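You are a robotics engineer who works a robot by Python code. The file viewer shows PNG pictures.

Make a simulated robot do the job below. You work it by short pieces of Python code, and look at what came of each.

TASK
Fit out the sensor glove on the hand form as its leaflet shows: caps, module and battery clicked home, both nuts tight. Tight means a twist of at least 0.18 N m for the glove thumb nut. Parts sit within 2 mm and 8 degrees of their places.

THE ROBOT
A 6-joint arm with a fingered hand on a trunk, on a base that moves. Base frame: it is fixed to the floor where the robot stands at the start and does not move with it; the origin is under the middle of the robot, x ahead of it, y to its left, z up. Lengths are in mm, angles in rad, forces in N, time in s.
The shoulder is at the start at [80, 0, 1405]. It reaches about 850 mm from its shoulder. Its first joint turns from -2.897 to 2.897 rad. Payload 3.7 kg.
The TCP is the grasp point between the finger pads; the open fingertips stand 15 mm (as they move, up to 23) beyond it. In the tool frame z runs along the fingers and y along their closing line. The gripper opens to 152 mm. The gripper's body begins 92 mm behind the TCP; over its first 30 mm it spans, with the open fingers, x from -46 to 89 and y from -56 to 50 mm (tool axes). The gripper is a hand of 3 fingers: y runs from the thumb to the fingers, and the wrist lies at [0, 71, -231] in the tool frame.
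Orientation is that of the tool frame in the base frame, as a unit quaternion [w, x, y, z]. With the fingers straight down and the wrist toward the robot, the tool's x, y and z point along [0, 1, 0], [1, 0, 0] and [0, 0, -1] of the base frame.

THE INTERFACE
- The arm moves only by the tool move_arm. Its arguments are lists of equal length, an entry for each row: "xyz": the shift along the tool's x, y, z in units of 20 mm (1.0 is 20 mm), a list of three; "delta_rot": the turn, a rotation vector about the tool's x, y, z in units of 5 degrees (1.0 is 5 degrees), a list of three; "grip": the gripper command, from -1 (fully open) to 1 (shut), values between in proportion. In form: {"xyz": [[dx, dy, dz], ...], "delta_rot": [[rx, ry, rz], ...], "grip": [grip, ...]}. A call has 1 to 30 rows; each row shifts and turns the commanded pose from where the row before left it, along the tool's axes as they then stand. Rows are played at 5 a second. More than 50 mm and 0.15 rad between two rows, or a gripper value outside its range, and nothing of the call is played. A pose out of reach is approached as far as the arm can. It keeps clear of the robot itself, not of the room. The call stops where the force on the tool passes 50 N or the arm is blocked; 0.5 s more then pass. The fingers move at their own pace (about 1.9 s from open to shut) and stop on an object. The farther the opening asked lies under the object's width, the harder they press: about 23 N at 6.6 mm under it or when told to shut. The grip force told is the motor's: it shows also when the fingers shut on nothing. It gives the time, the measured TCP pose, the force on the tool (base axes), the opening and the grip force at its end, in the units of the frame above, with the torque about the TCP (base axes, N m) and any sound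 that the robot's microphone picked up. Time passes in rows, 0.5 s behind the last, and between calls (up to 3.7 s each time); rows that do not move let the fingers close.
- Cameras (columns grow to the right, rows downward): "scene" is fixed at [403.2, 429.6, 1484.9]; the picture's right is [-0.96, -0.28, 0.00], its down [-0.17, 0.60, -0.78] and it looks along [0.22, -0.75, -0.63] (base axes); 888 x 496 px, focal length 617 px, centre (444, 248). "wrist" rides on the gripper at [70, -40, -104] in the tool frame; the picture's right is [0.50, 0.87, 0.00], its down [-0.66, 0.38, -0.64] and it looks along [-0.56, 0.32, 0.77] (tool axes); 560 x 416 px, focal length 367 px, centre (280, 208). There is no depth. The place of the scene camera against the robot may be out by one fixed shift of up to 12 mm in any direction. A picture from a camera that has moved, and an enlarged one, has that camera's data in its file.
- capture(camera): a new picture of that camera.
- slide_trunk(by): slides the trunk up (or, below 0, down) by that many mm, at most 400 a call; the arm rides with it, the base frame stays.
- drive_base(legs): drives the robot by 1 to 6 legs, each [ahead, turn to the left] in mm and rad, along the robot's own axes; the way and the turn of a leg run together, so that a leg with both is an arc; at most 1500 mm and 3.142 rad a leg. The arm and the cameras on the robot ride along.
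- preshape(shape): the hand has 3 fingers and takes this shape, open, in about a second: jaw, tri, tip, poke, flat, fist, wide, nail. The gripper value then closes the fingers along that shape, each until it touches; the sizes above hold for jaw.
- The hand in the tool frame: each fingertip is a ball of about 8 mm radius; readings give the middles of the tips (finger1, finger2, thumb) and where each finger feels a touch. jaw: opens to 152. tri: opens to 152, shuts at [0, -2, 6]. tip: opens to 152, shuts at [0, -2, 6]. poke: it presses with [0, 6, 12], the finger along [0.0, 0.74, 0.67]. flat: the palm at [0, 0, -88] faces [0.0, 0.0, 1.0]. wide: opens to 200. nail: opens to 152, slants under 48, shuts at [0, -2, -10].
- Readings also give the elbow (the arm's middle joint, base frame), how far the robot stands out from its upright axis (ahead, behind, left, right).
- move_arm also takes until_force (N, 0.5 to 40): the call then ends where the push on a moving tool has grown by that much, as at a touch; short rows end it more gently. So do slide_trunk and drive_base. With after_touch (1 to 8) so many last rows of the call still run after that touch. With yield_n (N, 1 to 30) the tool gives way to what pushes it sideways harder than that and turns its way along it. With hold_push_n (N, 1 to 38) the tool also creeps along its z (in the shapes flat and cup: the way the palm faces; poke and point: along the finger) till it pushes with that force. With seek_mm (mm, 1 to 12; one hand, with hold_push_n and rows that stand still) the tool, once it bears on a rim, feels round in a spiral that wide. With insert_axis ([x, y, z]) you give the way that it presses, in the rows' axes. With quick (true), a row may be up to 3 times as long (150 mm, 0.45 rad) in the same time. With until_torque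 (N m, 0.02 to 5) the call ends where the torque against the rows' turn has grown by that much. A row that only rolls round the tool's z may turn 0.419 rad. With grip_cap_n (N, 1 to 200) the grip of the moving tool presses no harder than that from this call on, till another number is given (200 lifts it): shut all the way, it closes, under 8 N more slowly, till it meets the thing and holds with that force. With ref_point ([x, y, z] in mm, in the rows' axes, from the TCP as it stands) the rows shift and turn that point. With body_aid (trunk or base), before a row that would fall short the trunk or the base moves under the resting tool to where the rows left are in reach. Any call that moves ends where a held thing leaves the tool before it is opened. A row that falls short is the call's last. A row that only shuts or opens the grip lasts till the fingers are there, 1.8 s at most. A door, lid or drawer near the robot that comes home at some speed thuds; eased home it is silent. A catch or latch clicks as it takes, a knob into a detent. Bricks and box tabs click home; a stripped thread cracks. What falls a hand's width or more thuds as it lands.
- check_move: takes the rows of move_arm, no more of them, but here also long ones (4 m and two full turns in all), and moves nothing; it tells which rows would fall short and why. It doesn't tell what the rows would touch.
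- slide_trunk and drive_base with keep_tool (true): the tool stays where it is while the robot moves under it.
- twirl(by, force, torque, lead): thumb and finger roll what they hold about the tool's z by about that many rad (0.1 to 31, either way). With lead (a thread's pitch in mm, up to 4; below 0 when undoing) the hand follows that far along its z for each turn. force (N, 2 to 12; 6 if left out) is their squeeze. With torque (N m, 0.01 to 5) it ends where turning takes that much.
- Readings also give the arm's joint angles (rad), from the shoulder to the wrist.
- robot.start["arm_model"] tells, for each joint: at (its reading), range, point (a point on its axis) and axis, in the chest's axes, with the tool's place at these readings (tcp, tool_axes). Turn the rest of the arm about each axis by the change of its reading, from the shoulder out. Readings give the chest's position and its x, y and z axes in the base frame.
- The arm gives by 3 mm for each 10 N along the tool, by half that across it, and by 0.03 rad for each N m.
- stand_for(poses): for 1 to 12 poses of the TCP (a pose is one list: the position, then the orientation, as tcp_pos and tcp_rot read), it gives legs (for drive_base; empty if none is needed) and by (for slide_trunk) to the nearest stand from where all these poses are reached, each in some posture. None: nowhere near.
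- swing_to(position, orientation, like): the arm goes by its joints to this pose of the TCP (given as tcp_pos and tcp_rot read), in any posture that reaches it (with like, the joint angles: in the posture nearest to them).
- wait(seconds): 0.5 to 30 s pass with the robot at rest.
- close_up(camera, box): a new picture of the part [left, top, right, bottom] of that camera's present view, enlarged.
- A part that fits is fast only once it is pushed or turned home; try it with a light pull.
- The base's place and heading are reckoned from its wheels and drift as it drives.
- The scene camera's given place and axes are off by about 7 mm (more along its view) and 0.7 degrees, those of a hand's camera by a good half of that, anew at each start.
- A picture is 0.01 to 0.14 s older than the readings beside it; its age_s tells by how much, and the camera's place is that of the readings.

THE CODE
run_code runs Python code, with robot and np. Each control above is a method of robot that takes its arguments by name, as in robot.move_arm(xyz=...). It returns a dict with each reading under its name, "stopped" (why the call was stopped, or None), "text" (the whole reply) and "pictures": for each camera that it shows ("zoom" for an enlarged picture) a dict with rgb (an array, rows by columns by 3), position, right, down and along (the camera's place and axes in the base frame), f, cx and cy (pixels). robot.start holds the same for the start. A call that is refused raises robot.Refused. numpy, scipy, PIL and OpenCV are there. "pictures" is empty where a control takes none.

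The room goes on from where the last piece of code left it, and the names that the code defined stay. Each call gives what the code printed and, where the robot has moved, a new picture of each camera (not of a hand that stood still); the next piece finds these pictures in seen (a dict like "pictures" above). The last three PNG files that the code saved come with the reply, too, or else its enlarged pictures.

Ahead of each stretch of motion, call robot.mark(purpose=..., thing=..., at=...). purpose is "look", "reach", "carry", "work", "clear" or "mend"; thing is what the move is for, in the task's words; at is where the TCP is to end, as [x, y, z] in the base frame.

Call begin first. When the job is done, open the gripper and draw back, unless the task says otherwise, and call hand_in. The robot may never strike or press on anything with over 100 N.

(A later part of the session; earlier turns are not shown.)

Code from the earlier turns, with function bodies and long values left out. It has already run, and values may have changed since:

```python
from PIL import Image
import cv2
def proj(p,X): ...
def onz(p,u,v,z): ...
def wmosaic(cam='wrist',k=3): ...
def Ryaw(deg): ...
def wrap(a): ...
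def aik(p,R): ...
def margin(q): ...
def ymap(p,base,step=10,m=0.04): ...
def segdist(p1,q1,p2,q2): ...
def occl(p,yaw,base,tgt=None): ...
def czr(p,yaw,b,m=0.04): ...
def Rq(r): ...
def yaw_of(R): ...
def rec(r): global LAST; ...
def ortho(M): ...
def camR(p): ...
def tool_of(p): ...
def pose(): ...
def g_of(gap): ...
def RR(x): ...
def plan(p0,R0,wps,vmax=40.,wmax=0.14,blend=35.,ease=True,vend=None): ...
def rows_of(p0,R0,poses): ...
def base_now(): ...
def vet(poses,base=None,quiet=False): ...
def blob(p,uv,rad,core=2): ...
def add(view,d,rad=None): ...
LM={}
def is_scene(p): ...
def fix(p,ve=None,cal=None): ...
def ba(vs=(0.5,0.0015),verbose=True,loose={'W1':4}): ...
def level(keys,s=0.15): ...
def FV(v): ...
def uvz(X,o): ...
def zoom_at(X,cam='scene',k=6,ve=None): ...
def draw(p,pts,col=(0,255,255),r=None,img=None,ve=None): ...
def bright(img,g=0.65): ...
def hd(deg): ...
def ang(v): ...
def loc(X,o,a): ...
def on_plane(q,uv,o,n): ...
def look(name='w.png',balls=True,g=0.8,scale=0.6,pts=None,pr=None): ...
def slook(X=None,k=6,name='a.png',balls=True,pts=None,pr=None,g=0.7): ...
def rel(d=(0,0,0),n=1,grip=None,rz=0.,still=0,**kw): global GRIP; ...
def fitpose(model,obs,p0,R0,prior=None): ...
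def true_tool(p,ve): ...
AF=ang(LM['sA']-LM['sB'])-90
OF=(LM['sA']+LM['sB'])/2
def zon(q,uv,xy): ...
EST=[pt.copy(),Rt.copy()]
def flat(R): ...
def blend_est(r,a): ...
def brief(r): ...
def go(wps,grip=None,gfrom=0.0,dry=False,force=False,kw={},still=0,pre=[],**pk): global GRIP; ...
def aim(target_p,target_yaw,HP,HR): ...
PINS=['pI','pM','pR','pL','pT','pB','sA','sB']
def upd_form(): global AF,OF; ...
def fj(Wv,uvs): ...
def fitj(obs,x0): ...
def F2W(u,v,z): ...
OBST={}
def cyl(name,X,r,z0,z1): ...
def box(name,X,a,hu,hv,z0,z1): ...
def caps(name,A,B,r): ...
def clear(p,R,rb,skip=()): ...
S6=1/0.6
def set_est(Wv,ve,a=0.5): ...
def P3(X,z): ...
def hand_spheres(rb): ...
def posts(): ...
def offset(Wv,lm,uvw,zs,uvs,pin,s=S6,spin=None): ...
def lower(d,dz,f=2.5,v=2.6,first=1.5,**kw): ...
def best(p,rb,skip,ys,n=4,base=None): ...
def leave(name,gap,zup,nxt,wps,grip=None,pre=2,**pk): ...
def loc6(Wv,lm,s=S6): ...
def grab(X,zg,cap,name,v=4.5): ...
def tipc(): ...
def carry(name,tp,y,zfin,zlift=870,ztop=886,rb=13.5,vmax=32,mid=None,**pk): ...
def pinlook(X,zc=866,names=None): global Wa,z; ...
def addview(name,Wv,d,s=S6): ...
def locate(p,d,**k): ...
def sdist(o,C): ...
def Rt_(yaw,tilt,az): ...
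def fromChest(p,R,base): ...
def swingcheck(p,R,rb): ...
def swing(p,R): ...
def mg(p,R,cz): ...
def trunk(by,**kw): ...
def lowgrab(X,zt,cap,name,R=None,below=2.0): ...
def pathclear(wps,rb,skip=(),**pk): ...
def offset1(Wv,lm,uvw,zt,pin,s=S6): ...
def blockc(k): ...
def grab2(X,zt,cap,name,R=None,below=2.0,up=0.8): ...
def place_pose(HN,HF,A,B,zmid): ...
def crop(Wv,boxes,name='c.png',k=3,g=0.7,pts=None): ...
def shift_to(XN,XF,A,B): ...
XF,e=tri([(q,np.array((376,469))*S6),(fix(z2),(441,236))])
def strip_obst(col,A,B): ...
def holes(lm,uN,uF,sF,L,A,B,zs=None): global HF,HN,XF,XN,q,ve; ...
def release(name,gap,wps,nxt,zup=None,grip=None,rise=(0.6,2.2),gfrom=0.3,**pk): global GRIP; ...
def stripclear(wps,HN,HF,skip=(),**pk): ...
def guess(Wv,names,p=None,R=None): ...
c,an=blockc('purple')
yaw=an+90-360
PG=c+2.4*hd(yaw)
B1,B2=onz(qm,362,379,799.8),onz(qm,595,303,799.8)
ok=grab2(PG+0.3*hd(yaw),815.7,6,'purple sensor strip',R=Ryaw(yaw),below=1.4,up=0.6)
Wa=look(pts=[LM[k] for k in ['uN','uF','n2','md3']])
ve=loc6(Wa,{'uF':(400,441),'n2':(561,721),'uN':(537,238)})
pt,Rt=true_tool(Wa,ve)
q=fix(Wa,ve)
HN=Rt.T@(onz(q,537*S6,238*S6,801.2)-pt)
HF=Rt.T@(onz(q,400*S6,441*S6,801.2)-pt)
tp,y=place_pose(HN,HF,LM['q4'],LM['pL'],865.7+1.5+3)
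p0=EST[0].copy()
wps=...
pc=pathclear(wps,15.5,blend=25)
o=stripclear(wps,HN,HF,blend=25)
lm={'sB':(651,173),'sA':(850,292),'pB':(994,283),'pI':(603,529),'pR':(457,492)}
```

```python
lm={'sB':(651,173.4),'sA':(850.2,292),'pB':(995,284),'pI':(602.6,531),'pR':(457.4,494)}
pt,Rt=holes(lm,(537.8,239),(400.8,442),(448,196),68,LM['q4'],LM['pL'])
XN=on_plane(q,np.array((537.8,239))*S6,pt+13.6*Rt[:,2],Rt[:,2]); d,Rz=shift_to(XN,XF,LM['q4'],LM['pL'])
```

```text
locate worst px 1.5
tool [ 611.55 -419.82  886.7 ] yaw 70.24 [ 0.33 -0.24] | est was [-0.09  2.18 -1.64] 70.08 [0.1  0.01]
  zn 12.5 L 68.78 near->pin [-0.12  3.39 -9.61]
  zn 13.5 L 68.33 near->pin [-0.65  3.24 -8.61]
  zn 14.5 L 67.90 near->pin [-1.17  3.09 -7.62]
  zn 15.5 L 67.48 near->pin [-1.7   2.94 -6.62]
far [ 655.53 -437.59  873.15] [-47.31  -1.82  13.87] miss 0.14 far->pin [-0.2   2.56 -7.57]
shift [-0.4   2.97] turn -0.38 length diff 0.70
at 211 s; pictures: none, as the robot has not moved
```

```python
dz=XF[2]-1.5-(865.7+1.2)
r=go([(EST[0]+P3(d,-dz),Rz@EST[1])],vmax=3,ease=False,kw=dict(until_force=2.5))
Wa=wmosaic(); names=['sB','sA','pB','pI','pR']
g=guess(Wa,names); print(g)
crop(Wa,list(g.values())+[(537,238),(400,442)])
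z2=slook(X=LM['pL'],k=12,name='b.png',balls=False)
```

```text
rows 2 min margin 0.84 at 0 max jump 0.01 q_end [ 0.79  0.37  0.    1.12 -0.64 -1.16 -1.95]
t 211.8 p [611.6, -415.8, 882.0] yaw 70.2 F [-0.4, 0.1, 0.9] M [-0.02, -0.03, -0.05] gap 14.8 ff 6.2 tips [[13.1, 7.4, 6.4], [-13.4, 7.9, 5.5], [-0.5, -14.7, 5.8]]
   > touch: [[7.8, 4.4, 7.5], [-8.0, 3.8, 5.4], [-0.1, -9.2, 5.5]]
   read-est [ 1.08  1.45 -0.02] [-0.02 -0.03  0.41]
{'sB': (638, 181), 'sA': (844, 301), 'pB': (995, 291), 'pI': (596, 543), 'pR': (448, 507)}
at 212 s; pictures: scene, wrist, c.png, b.png
```

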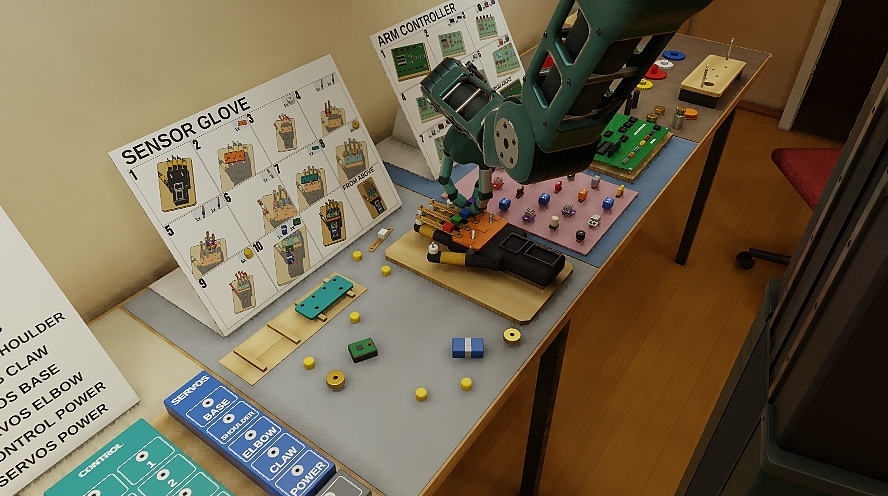

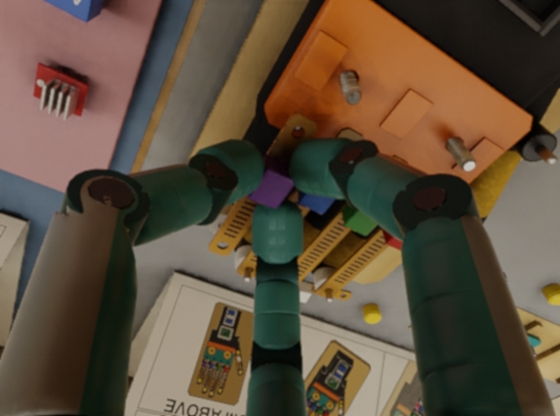

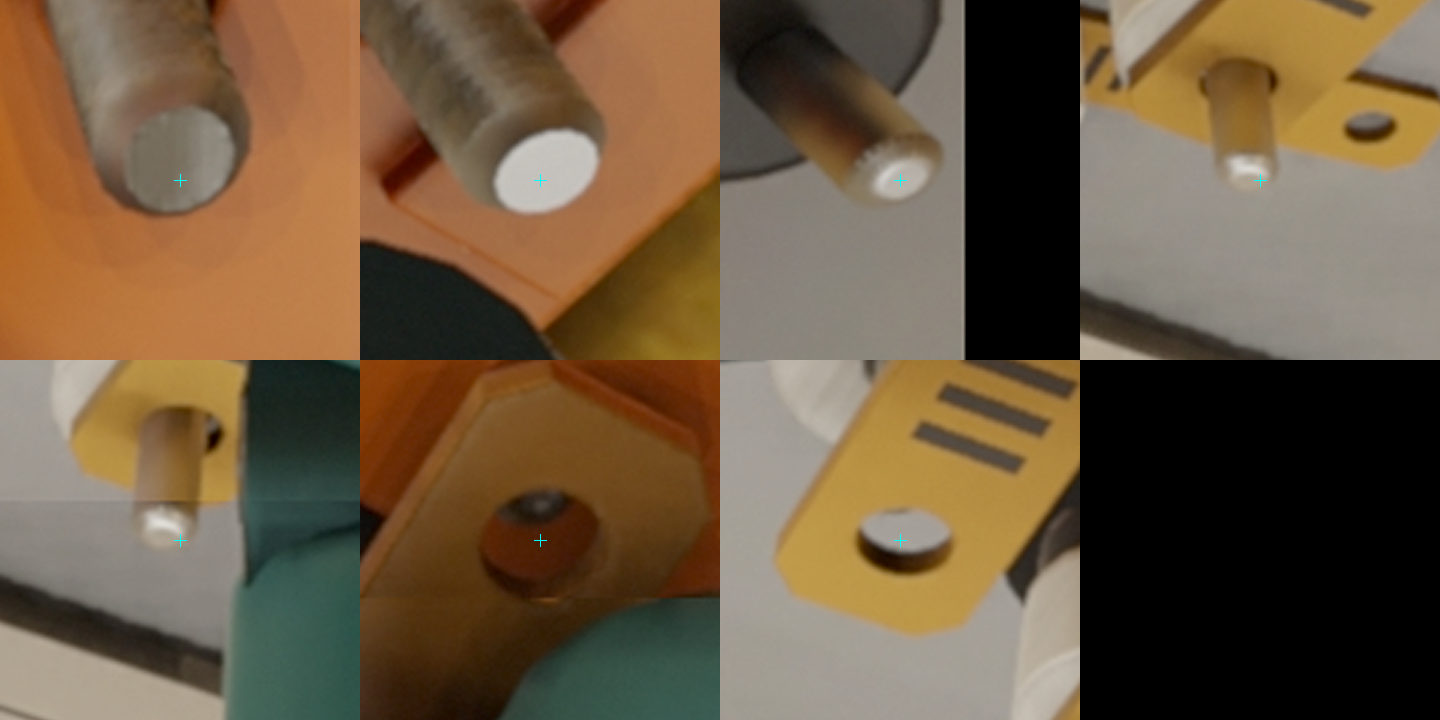

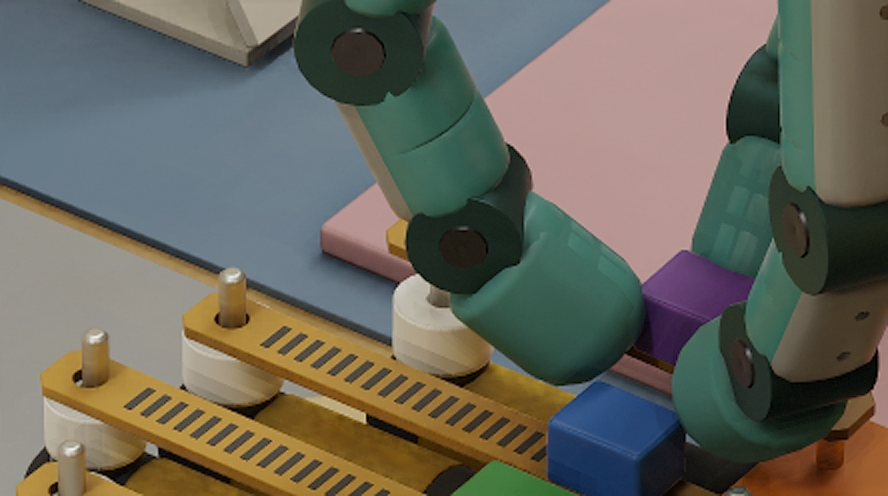

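```python
lm={'sB':(638.2,176.6),'sA':(845.4,299.2),'pB':(995.4,290.4),'pI':(593.2,541.2),'pR':(444.6,504.6)}
pt,Rt=holes(lm,(537.4,239),(401,442.2),(435.5,235.5),68,LM['q4'],LM['pL'])
XN=on_plane(q,np.array((537.4,239))*S6,pt+13.6*Rt[:,2],Rt[:,2]); d,Rz=shift_to(XN,XF,LM['q4'],LM['pL']); print(proj(q,LM['q4'])/S6,proj(q,LM['pL'])/S6)
```

```text
locate worst px 1.1
tool [ 612.44 -416.16  881.62] yaw 70.28 [ 0.3 -0.2] | est was [-1.19 -0.55  0.33] 69.82 [ 0.22 -0.12]
  zn 12.5 L 68.57 near->pin [-1.03 -0.19 -4.54]
  zn 13.5 L 68.13 near->pin [-1.55 -0.34 -3.54]
  zn 14.5 L 67.69 near->pin [-2.07 -0.49 -2.55]
  zn 15.5 L 67.28 near->pin [-2.6  -0.64 -1.55]
far [ 656.27 -433.85  868.37] [-47.14  -1.84  13.54] miss 0.05 far->pin [-0.94 -1.18 -2.79]
shift [-1.22 -0.67] turn -0.46 length diff 0.90
[536.84 223.79] [398.23 431.38]
at 212 s; pictures: none, as the robot has not moved
```

```python
R1=Rz@EST[1]; p=EST[0]+P3(d,0)
r=go([(p-[0,0,0.5],R1),(p-[0,0,6.2],R1)],vmax=2.0,ease=False,blend=0.2,kw=dict(until_force=2.0))
Wa=look(balls=False); z2=slook(X=0.5*(LM['q4']+LM['pL']),k=7,name='b.png',balls=False)
```

```text
rows 4 min margin 0.85 at 0 max jump 0.01 q_end [ 0.79  0.37  0.    1.09 -0.65 -1.14 -1.93]
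t 213.1 p [612.2, -416.8, 875.2] yaw 69.3 F [-0.8, 0.1, -0.4] M [-0.02, 0.0, -0.02] gap 15.4 ff 6.1 tips [[13.1, 7.4, 6.4], [-13.4, 7.9, 5.5], [-0.3, -15.6, 5.1]]
   > touch: [[9.3, 4.4, 7.0], [-8.4, 3.6, 6.3], [0.5, -8.4, 5.4]]
   read-est [ 1.15  0.39 -0.29] [ 0.05  0.02 -0.31]
at 213 s; pictures: scene, wrist, w.png, b.png
```

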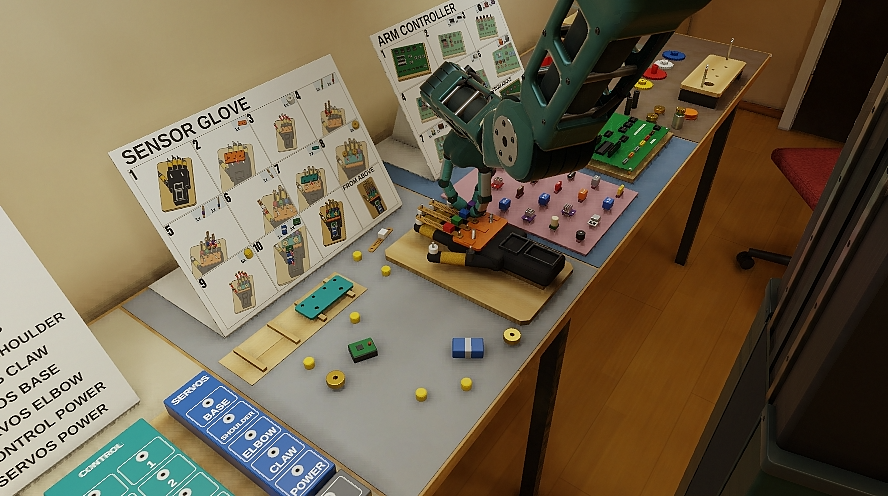

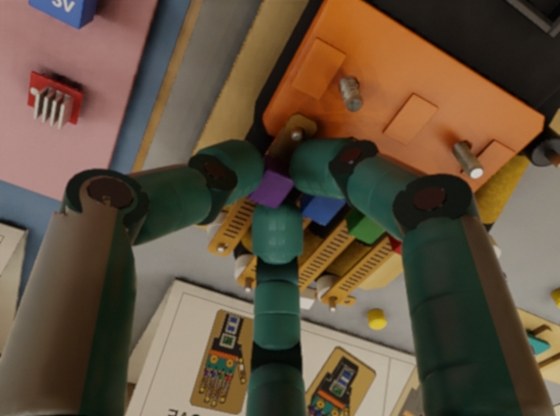

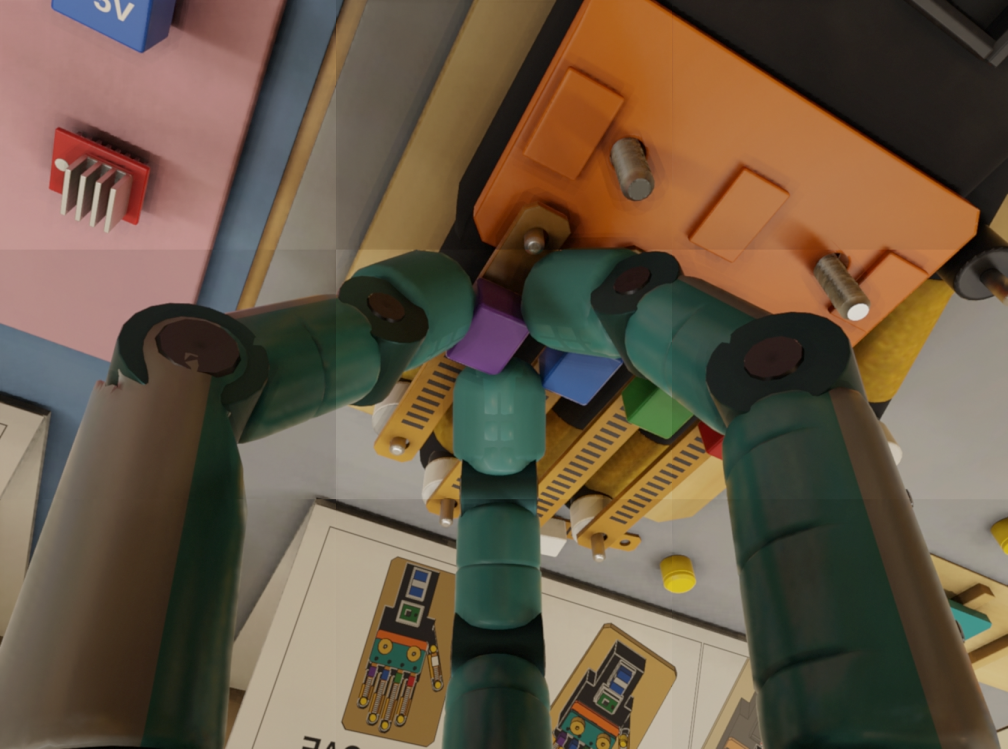

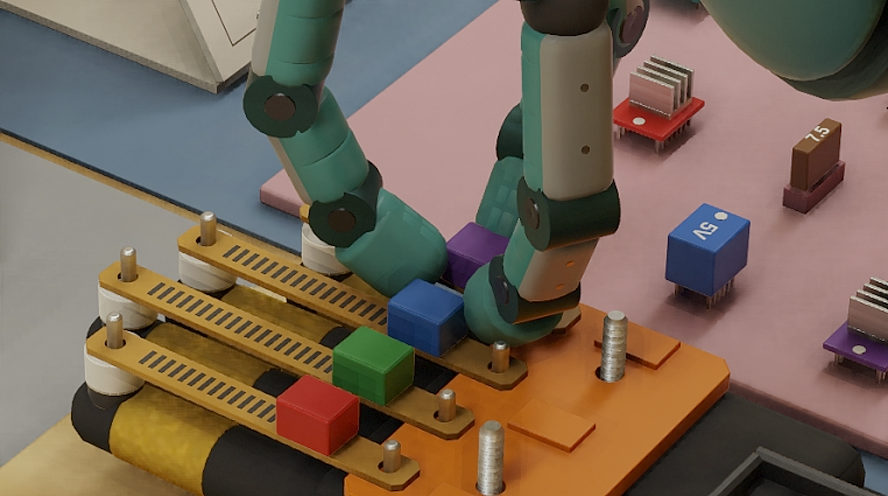

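```python
r=lower(np.zeros(2),2.6,f=2.0,v=2.2,first=1.0)
robot.mark(purpose='clear',thing='purple sensor strip',at=[float(EST[0][0]),float(EST[0][1]),894.])
r=go([(EST[0]+[0,0,2.4],EST[1])],grip=g_of(21.5),vmax=1.3,ease=False)
z2=slook(X=0.5*(LM['q4']+LM['pL']),k=7,name='b.png',balls=False)
strip_obst('purple',LM['q4'],LM['pL'])
c,an=blockc('white'); print(c,an,loc(c,OF,AF))
cT=LM['pB']+21*hd(ang(LM['pT']-LM['pB'])); aT=ang(LM['pT']-LM['pB'])
for yw,single in ((an+30,an+90),(an+90,an-90),(an+150,an+90),(an-30,an-90)):
    PGw=c-2.4*hd(single); yp=yw+aT-an; PT=cT-2.4*hd(single+aT-an)
    print(round(yw),'clear pick',clear(P3(PGw,815),Ryaw(yw),20,skip=('strip_white','block_white')),'place',round(yp),clear(P3(PT,874),Ryaw(yp),18,skip=('pB','postpB')))
    for czz in (1474.6,1460,1450,1440,1430,1420,1400): print('   ',czz,[mg(P3(PGw,zz),yw,czz) for zz in (813,829,870,900)],[mg(P3(PT,zz),yp,czz) for zz in (870,886,900)])
```

```text
rows 2 min margin 0.87 at 0 max jump 0.01 q_end [ 0.79  0.37  0.    1.07 -0.65 -1.13 -1.92]
t 214.0 p [612.2, -416.3, 872.0] yaw 69.3 F [0.5, -0.8, 0.6] M [-0.03, -0.01, 0.01] gap 15.3 ff 5.7 tips [[13.1, 7.4, 6.4], [-13.4, 7.9, 5.5], [-0.3, -15.6, 5.1]]
   > touch: [[8.3, 4.1, 6.8], [-8.0, 4.5, 5.1], [-0.3, -8.3, 6.0]]
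   read-est [ 0.6   1.2  -0.24] [-0.03 -0.02 -0.27]
rows 2 min margin 0.87 at 1 max jump 0.01 q_end [ 0.79  0.37  0.    1.09 -0.65 -1.14 -1.93]
t 214.9 p [610.7, -416.0, 874.4] yaw 69.3 F [0.3, -0.7, -0.5] M [-0.04, -0.02, 0.0] gap 19.2 ff 0.0 tips [[14.8, 8.3, 6.6], [-16.5, 8.9, 6.3], [-0.1, -17.8, 6.5]]
   read-est [-0.67  1.28 -0.77] [ 0.04  0.04 -0.24]
[ 762.61 -371.4   801.21] 80.91392108382999 [170.38  59.24 801.21]
111 clear pick (-1.5, 'board') place 36 (2.2, 'oplate')
    1474.6 [-1.0, -1.0, 0.67, 0.6] [0.33, 0.28, 0.24]
    1460 [-1.0, -1.0, 0.64, 0.56] [0.28, 0.23, 0.19]
    1450 [-1.0, 0.49, 0.61, 0.54] [0.25, 0.2, 0.16]
    1440 [0.37, 0.61, 0.58, 0.52] [0.22, 0.17, 0.13]
    1430 [0.54, 0.69, 0.56, 0.5] [0.19, 0.15, 0.11]
    1420 [0.65, 0.65, 0.54, 0.48] [0.16, 0.12, 0.08]
    1400 [0.63, 0.59, 0.5, 0.45] [0.11, 0.06, 0.03]
171 clear pick (-5.0, 'leaflet') place 96 (2.3, 'oplate')
    1474.6 [-1.0, -1.0, 0.67, 0.72] [0.7, 0.67, 0.64]
    1460 [-1.0, -1.0, 0.77, 0.68] [0.67, 0.64, 0.62]
    1450 [-1.0, 0.49, 0.74, 0.66] [0.66, 0.63, 0.6]
    1440 [0.37, 0.61, 0.71, 0.63] [0.64, 0.61, 0.58]
    1430 [0.54, 0.7, 0.68, 0.61] [0.62, 0.59, 0.57]
    1420 [0.65, 0.77, 0.66, 0.6] [0.6, 0.57, 0.55]
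    1400 [0.76, 0.71, 0.61, 0.56] [0.57, 0.54, 0.52]
231 clear pick (-11.3, 'leaflet') place 156 (2.2, 'oplate')
    1474.6 [-1.0, -1.0, -1.0, -1.0] [0.56, 0.53, 0.51]
    1460 [-1.0, -1.0, -1.0, -1.0] [0.53, 0.51, 0.48]
    1450 [-1.0, -1.0, -1.0, -1.0] [0.52, 0.49, 0.47]
    1440 [-1.0, -1.0, -1.0, -1.0] [0.5, 0.47, 0.45]
    1430 [-1.0, -1.0, -1.0, 0.33] [0.48, 0.46, 0.44]
    1420 [-1.0, -1.0, -1.0, 0.48] [0.47, 0.44, 0.42]
    1400 [-1.0, -1.0, 0.33, 0.38] [0.44, 0.42, 0.4]
51 clear pick (-5.0, 'leaflet') place -24 (2.3, 'oplate')
    1474.6 [-1.0, -1.0, -1.0, -1.0] [-0.04, -0.11, -0.17]
    1460 [-1.0, -1.0, -1.0, -1.0] [-0.11, -0.17, -0.23]
    1450 [-1.0, -1.0, -1.0, -1.0] [-0.15, -0.21, -0.27]
    1440 [-1.0, -1.0, -1.0, 0.48] [-0.19, -0.25, -0.3]
    1430 [-1.0, -1.0, -1.0, 0.52] [-0.23, -0.29, -0.34]
    1420 [-1.0, -1.0, -1.0, 0.47] [-0.27, -0.33, -0.37]
    1400 [-1.0, -1.0, 0.52, 0.39] [-0.34, -0.4, -0.44]
at 215 s; pictures: scene, wrist, b.png
```

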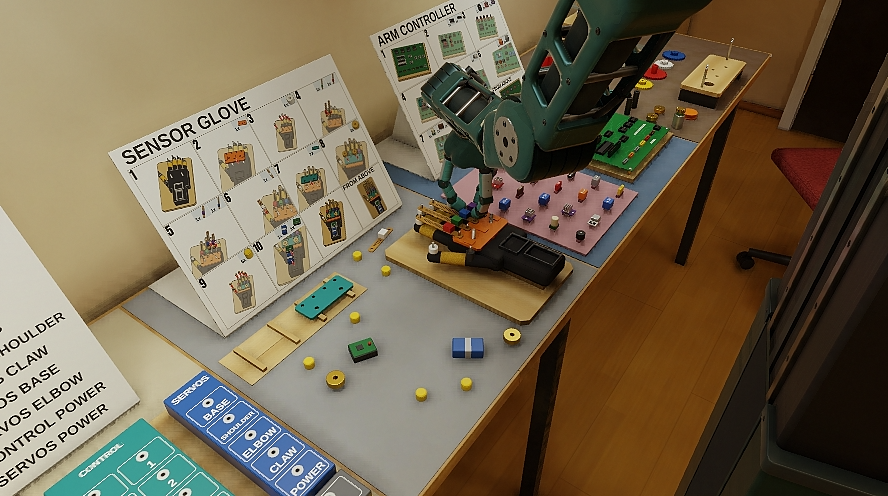

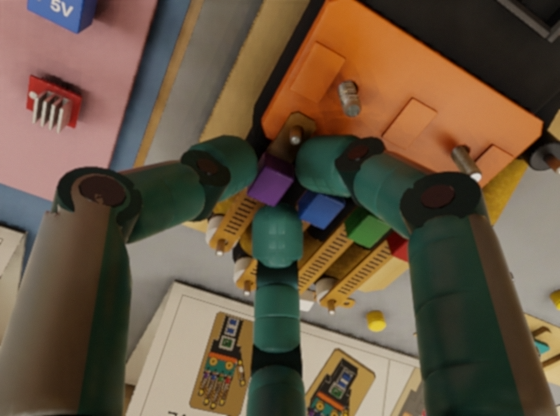

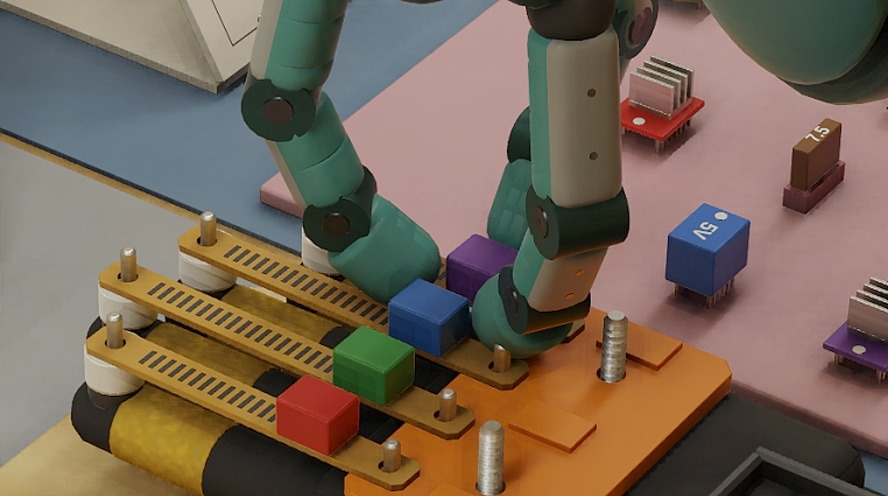

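```python
print(OBST['board'],loc(P3(OBST['board'][1],0),OF,AF))
z2=slook(X=P3(c,805)+[-15,0,0],k=7,name='b.png',balls=False,pts=[LM['wN'],LM['wF']])
```

```text
('box', array([ 582.71, -348.18]), np.float64(-19.256935834405596), 142.5, 83.4, 800, 810.7) [-7.17 22.09  0.  ]
at 215 s; pictures: b.png
```

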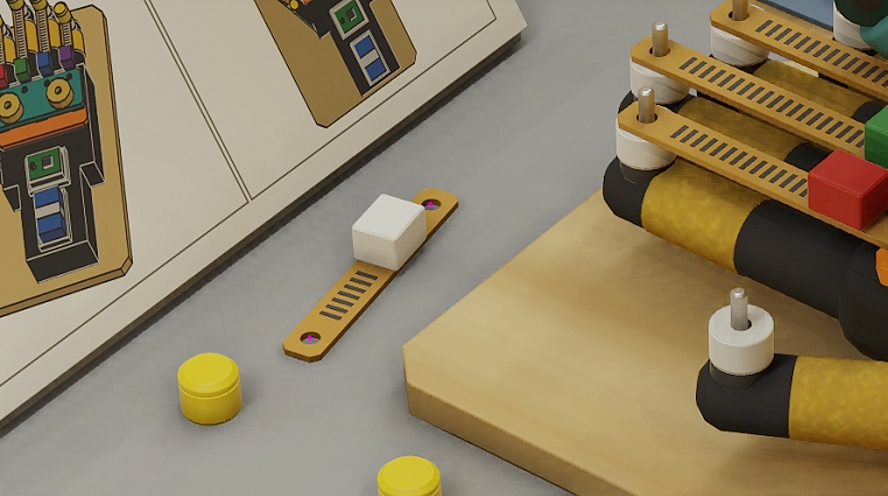

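```python
def clears(p,R,rb,skip=(),n=5):
    S=hand_spheres(rb); C=S[:,:3]@R.T+p
    d={k:round(float((sdist(o,C)-S[:,3]).min()),1) for k,o in OBST.items() if k not in skip}
    return sorted(d.items(),key=lambda t:t[1])[:n]
yaw=an+30; PG=c-2.4*hd(an+90)
for zz in (870,850,835,825,815): print(zz,clears(P3(PG,zz),Ryaw(yaw),19.5,skip=('strip_white','block_white')))
qq=fix(z2); print([loc(onz(qq,u,v,810.7),OF,AF) for u,v in [(404,348),(600,188)]], loc(onz(qq,618,115,857.5),OF,AF))
```

```text
870 [('strip_red', 25.2), ('spI', 27.0), ('pI', 27.1), ('leaflet', 28.6), ('strip_green', 32.3)]
850 [('strip_red', 16.0), ('spI', 17.8), ('pI', 18.2), ('leaflet', 18.7), ('postpI', 22.1)]
835 [('strip_red', 9.3), ('spI', 11.1), ('leaflet', 11.2), ('pI', 11.7), ('board', 12.4)]
825 [('board', 5.1), ('strip_red', 5.1), ('leaflet', 6.2), ('spI', 7.0), ('pI', 8.6)]
815 [('board', -1.1), ('leaflet', 1.3), ('strip_red', 1.8), ('spI', 3.3), ('postpI', 6.9)]
[array([133.83,  96.61, 810.7 ]), array([134.78,  16.96, 810.7 ])] [110.31  39.21 857.5 ]
at 215 s; pictures: none, as the robot has not moved
```

```python
zf=zoom_at(EST[0]+[25,0,25],k=9); img=bright(np.asarray(zf['rgb']),0.7)
S=hand_spheres(17.3)[28:56]; C=S[:,:3]@EST[1].T+EST[0]; qf=fix(zf)
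for i in (0,6,13,17,20,23):
    cc,s=C[i],S[i]; u,v=proj(qf,cc); cv2.circle(img,(int(u),int(v)),int(s[3]*qf['f']/((cc-qf['position'])@qf['along'])),(255,0,255),1)
Image.fromarray(img).save('a.png'); print(qf['f']/((cc-qf['position'])@qf['along']))
```

```text
5.414725809135302
at 215 s; pictures: a.png
```

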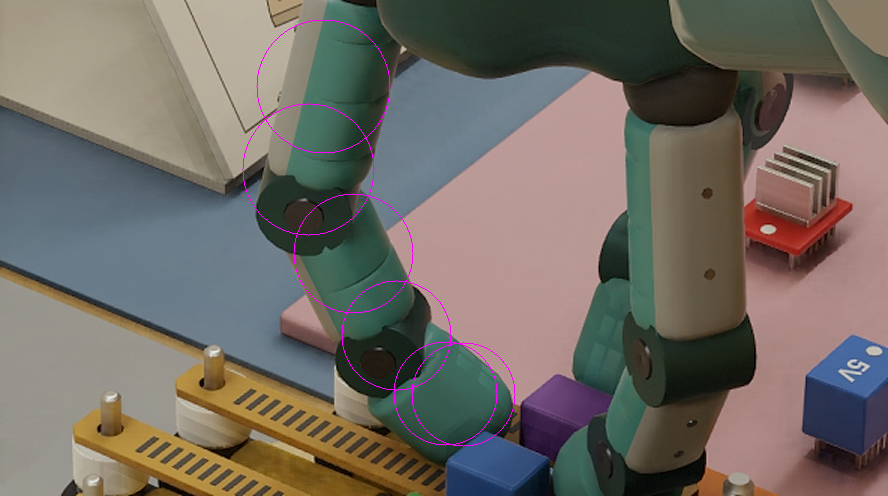

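```python
PGw=PG+0.4*hd(an-90)
wps=[(P3(EST[0],896),EST[1]),((690,-395,904),92),(P3(PGw,896),yaw),(P3(PGw,874),yaw)]
print(pathclear(wps,19,blend=20,skip=('block_blue','strip_blue','op2','block_purple','strip_purple','op3')))
robot.mark(purpose='reach',thing='white sensor strip',at=[float(PG[0]),float(PG[1]),832.])
r=go(wps,grip=g_of(23.3),gfrom=0.4,vmax=34,blend=20)
if r is not None and not r['stopped']:
    print(EST[0]); r=trunk(-42)
Wa=look(pts=[LM[k] for k in ['wN','wF','pI','pM','pR','l0','l1','l2']]); z=slook(X=P3(c,810),pts=[LM['wN'],LM['wF']])
```

```text
(8.6, 'sB', 1)
rows 9 min margin 0.62 at 6 max jump 0.12 q_end [ 0.54  0.57  0.    0.74 -0.51 -0.75 -2.31]
t 217.2 p [763.8, -373.0, 872.1] yaw 110.7 F [-0.3, 0.1, 0.3] M [0.0, -0.01, 0.01] gap 22.9 ff 0.0 tips [[16.8, 9.5, 6.2], [-17.1, 9.7, 6.3], [0.8, -19.0, 6.7]]
   read-est [-1.18 -0.83 -1.07] [ 0.07  0.25 -0.18]
[ 764.9  -372.17  873.57]
t 218.4 p [763.6, -372.0, 832.1] yaw 110.7 F [-0.5, -0.6, 0.0] M [-0.03, 0.0, 0.01] gap 22.9 ff 0.1 tips [[16.8, 9.5, 6.2], [-17.1, 9.7, 6.3], [0.8, -19.0, 6.7]]
   read-est [-1.3  -0.17  0.2 ] [ 0.04  0.04 -0.12]
[298.4, -17.6, 1433.4]
at 218 s; pictures: scene, wrist, w.png, a.png
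```

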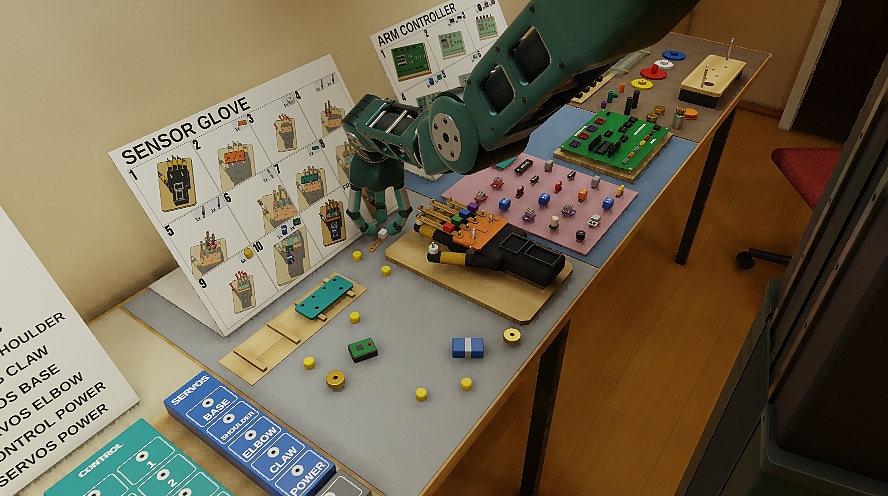

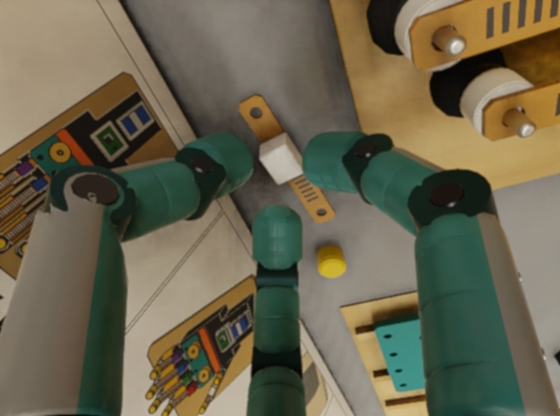

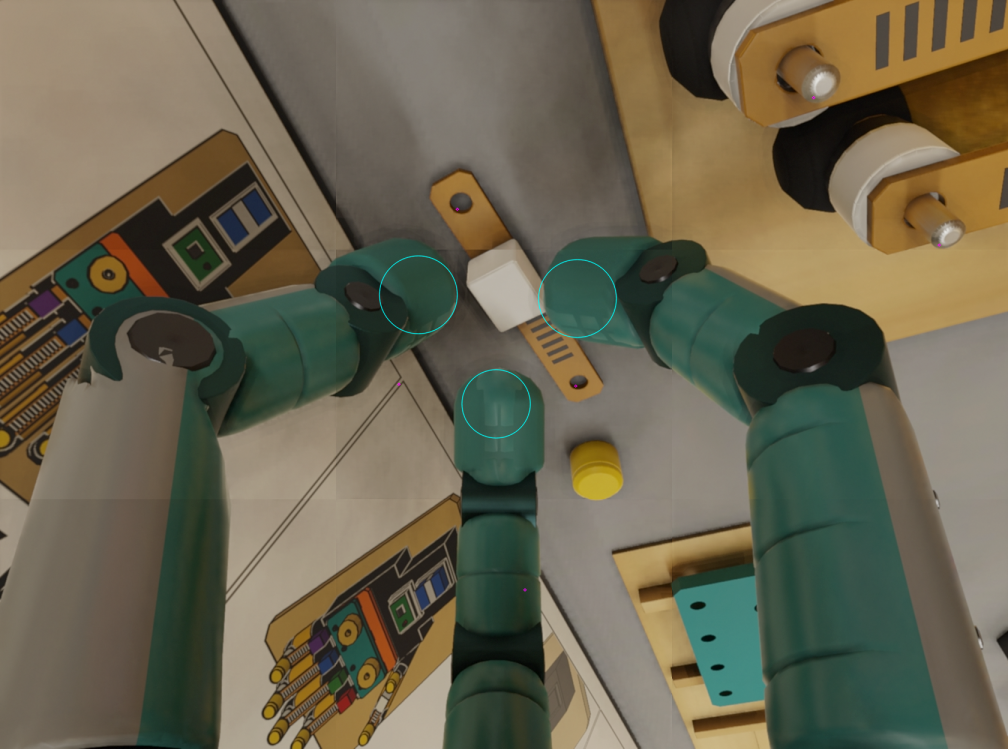

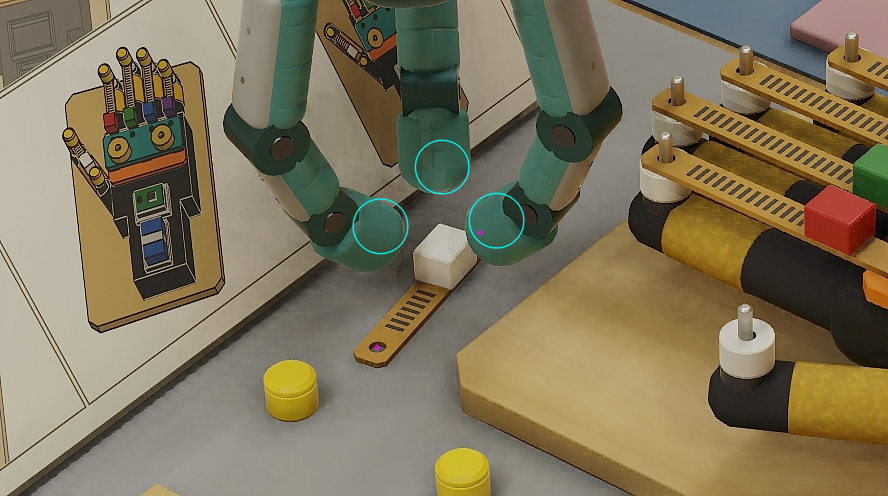

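```python
ve=loc6(Wa,{'wN':(461,202),'wF':(578,381),'pM':(824,84),'pI':(950,235),'t4':(698,605),'t1':(725,693)})
q=fix(Wa,ve); print(np.mean([onz(q,u*S6,v*S6,811.6) for u,v in [(468,284),(515,260),(548,307),(502,331)]],0), c,PG)
ok=grab2(PG+0.5*hd(an-90),815.7,6,'white sensor strip',R=Ryaw(yaw),below=1.4,up=0.6)
print(ok)
Wa=look(pts=[LM[k] for k in ['wN','wF','pI','pM','t1','t4']]); z=slook(X=P3(c,810),pts=[LM['wN'],LM['wF']],balls=False)
```

```text
locate worst px 1.3
tool [ 765.11 -371.9   831.6 ] yaw 110.79 [0.15 0.01] | est was [-0.6  -0.32  0.03] 110.80 [-0.11  0.04]
[ 762.36 -371.25  811.6 ] [ 762.61 -371.4   801.21] [ 764.98 -371.78  801.21]
t 220.2 p [765.5, -371.8, 816.7] yaw 110.7 F [-0.4, 0.4, 0.1] M [-0.02, 0.0, 0.0] gap 22.8 ff 0.1 tips [[16.8, 9.5, 6.2], [-17.1, 9.7, 6.3], [0.8, -19.0, 6.7]]
   > stopped in row 7: the force on the tool changed by as much as was asked; the commanded pose now lies on the row's line, as far along as the tool got
z 816.1553049823347 stopped in row 7: the force on the tool changed by as much as was asked; the commanded pose now lies on the row's line, as far along as the tool got
t 221.3 p [765.2, -371.8, 816.5] yaw 110.7 F [0.8, 0.4, -0.7] M [0.0, -0.02, -0.01] gap 15.1 ff 5.6 tips [[13.3, 8.5, 5.9], [-13.4, 7.3, 6.4], [-0.1, -15.2, 5.7]]
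   > mean force: [-0.41, 0.3, 1.09]
   > touch: [[9.2, 5.0, 6.2], [-6.6, 6.2, 7.5], [1.6, -8.8, 5.7]]
True
at 221 s; pictures: scene, wrist, w.png, a.png
```

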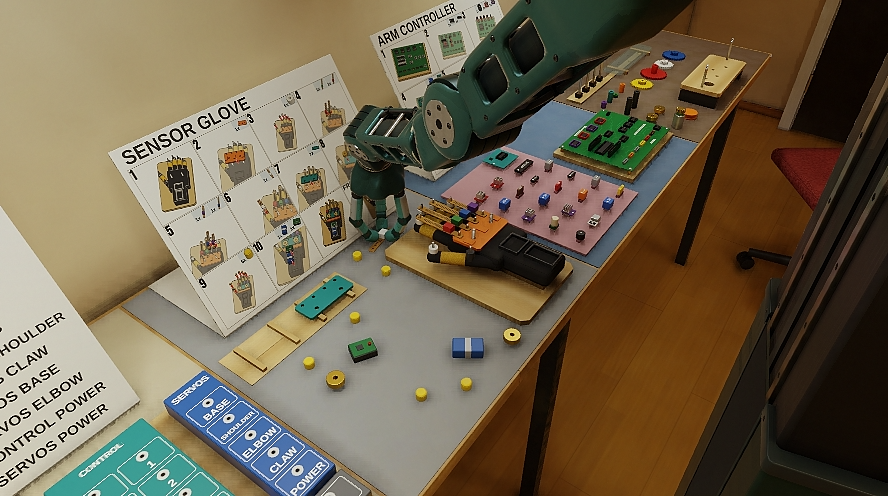

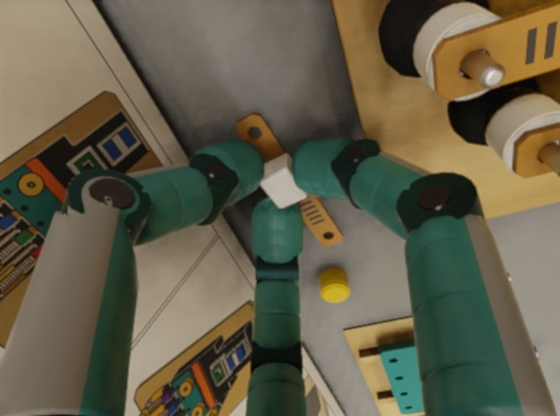

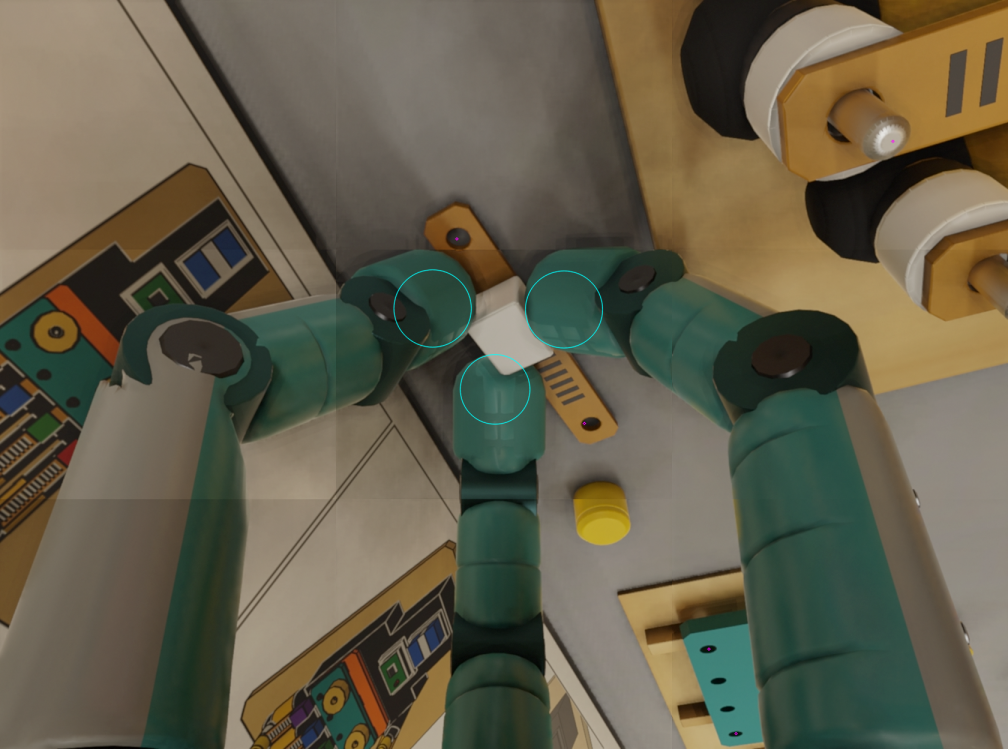

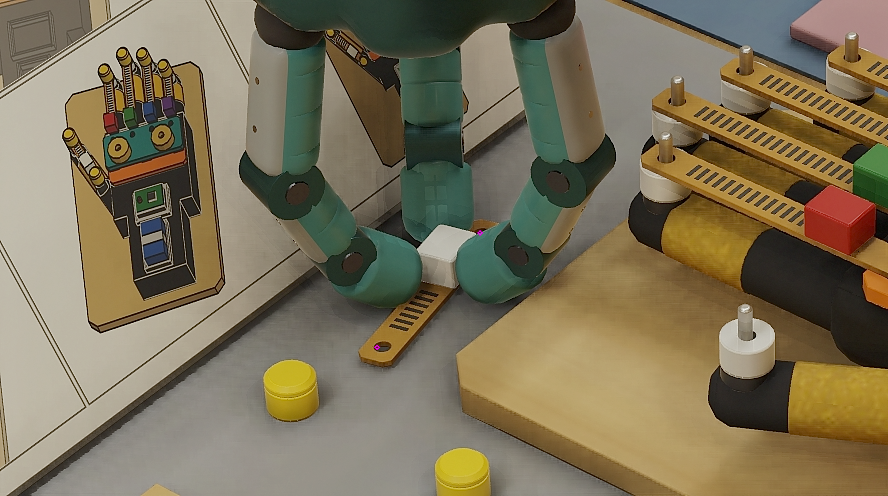

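```python
ve=loc6(Wa,{'pM':(888,138),'t4':(708,649),'t1':(735,733),'t3':(718,680),'l1':(391,420)})
pt,Rt=true_tool(Wa,ve); q=fix(Wa,ve)
HN=Rt.T@(onz(q,458*S6,238*S6,801.2)-pt); HF=Rt.T@(onz(q,591*S6,423*S6,801.2)-pt); print(HN,HF,np.linalg.norm(HF-HN))
tp,y=place_pose(HN,HF,LM['pB'],LM['pT'],865.7+1.5+3); print(tp,y)
for k in ['strip_white','block_white']: OBST.pop(k,None)
p0=EST[0].copy()
wps=[(P3(p0,872),EST[1]),((738,-350,900),95),((655,-312,904),50),(P3(tp,898),y),(tp+[0,0,0.5],y)]
pc=pathclear(wps,15.5,blend=22); o=stripclear(wps,HN,HF,blend=22); print(pc,min(o[:-6]),o[::10])
robot.mark(purpose='carry',thing='white sensor strip',at=[float(tp[0]),float(tp[1]),873])
if pc[0]>1 and min(o[:-6])[0]>6:
    r=go(wps,vmax=32,blend=22)
    pinlook(0.5*(LM['pB']+LM['pT']),names=PINS+['q1','q2','q3','q4'])
```

```text
locate worst px 1.9
tool [ 765.11 -371.34  815.45] yaw 110.80 [ 0.5 -0.1] | est was [ 0.36 -0.52  0.78] 110.91 [0. 0.]
[ 12.62 -16.49  14.23] [-16.86  37.54  14.2 ] 61.54980872818059
[ 606.99 -310.45  884.42] 34.552762560103055
(6.3, 'strip_red', 1) (15.6, 'leaflet', 0) [(15.6, 'leaflet', 0), (35.4, 'leaflet', 10), (36.8, 'strip_green', 20), (32.8, 'pI', 30), (23.5, 'pI', 40), (21.9, 'pI', 50), (28.4, 'pI', 60), (26.7, 'block_red', 70), (24.1, 'block_red', 80), (21.9, 'pT', 90), (19.5, 'pT', 100), (12.0, 'pT', 110)]
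rows 14 min margin 0.12 at 12 max jump 0.19 q_end [ 0.59  0.23  0.    1.49 -0.7  -1.86 -1.47]
t 224.6 p [607.7, -311.3, 886.6] yaw 34.5 F [0.2, 0.2, 0.5] M [-0.04, -0.01, 0.0] gap 15.0 ff 6.1 tips [[13.3, 8.5, 5.9], [-13.4, 7.3, 6.4], [-0.1, -15.2, 5.7]]
   > touch: [[7.7, 5.6, 6.1], [-6.1, 5.1, 5.8], [0.6, -9.4, 6.6]]
   read-est [ 0.69 -0.99  1.4 ] [-0.14  0.27 -0.12]
at 225 s; pictures: scene, wrist, w.png, a.png
```

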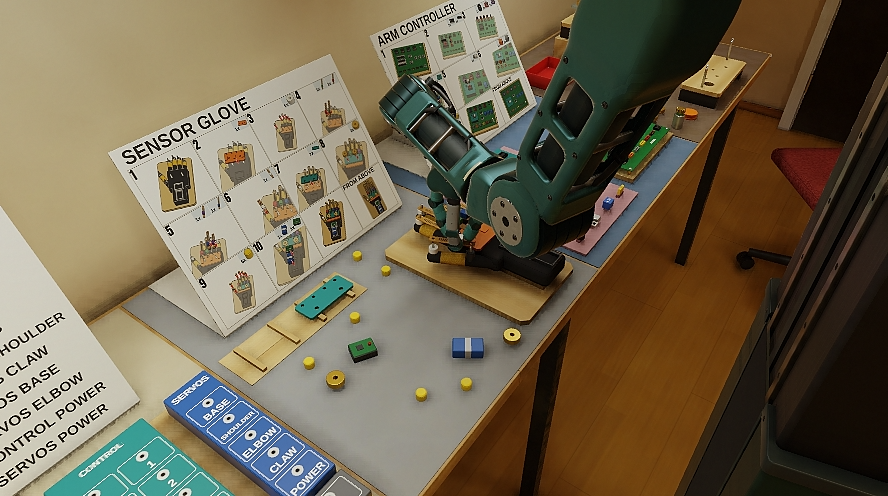

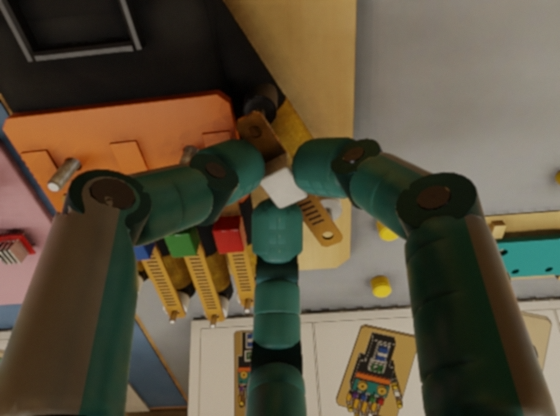

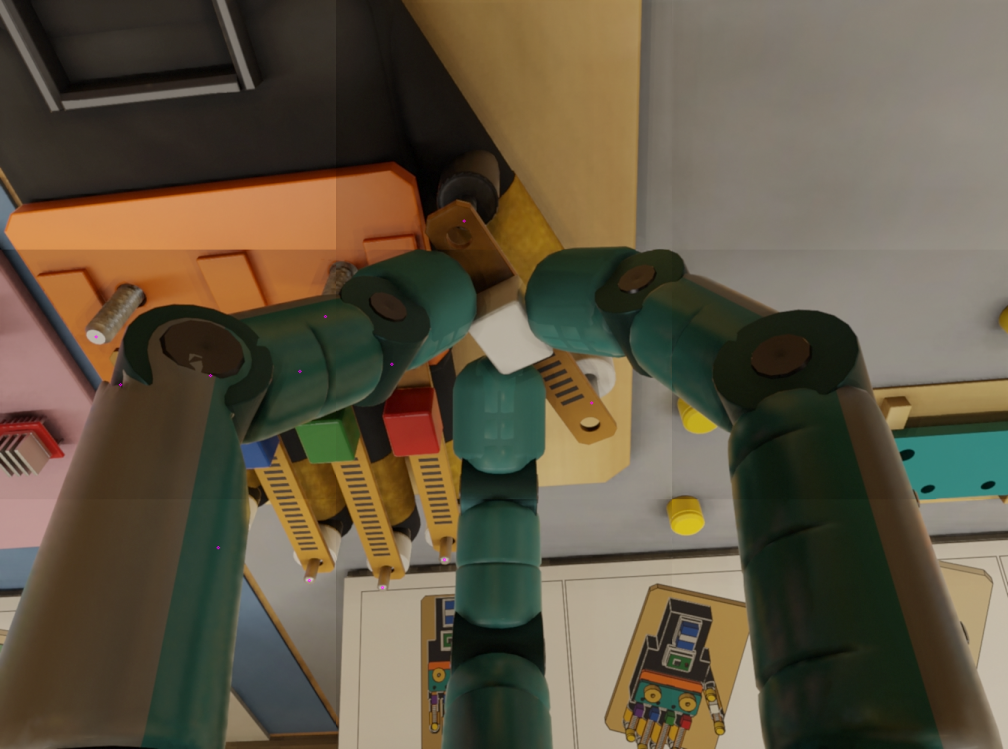

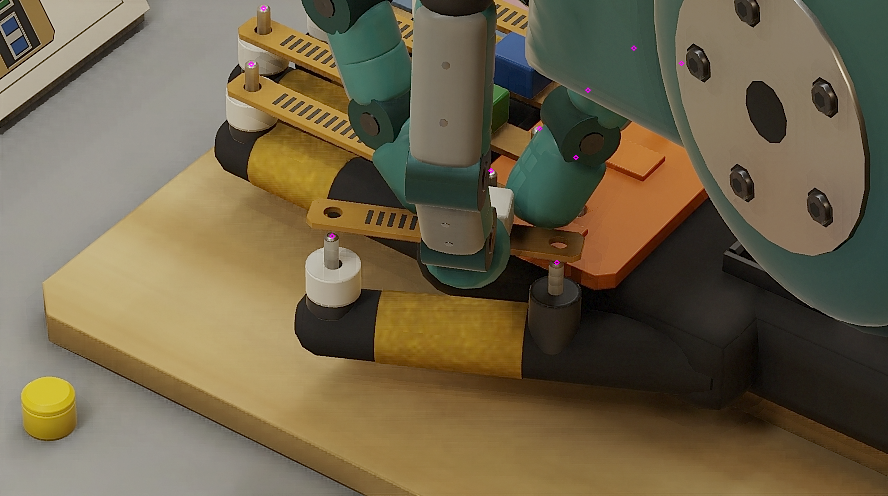

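```python
W28=Wa
lm={'sB':(96,337),'pR':(309,579),'pM':(382,587),'pI':(444,560),'t4':(928,488),'t3':(989,485)}
crop(Wa,list(lm.values())+[(458,237),(590,423)])
z2=slook(X=0.5*(LM['pB']+LM['pT']),k=11,name='b.png',balls=False,pts=[LM['pB'],LM['pT']])
```

```text
at 225 s; pictures: c.png, b.png
```

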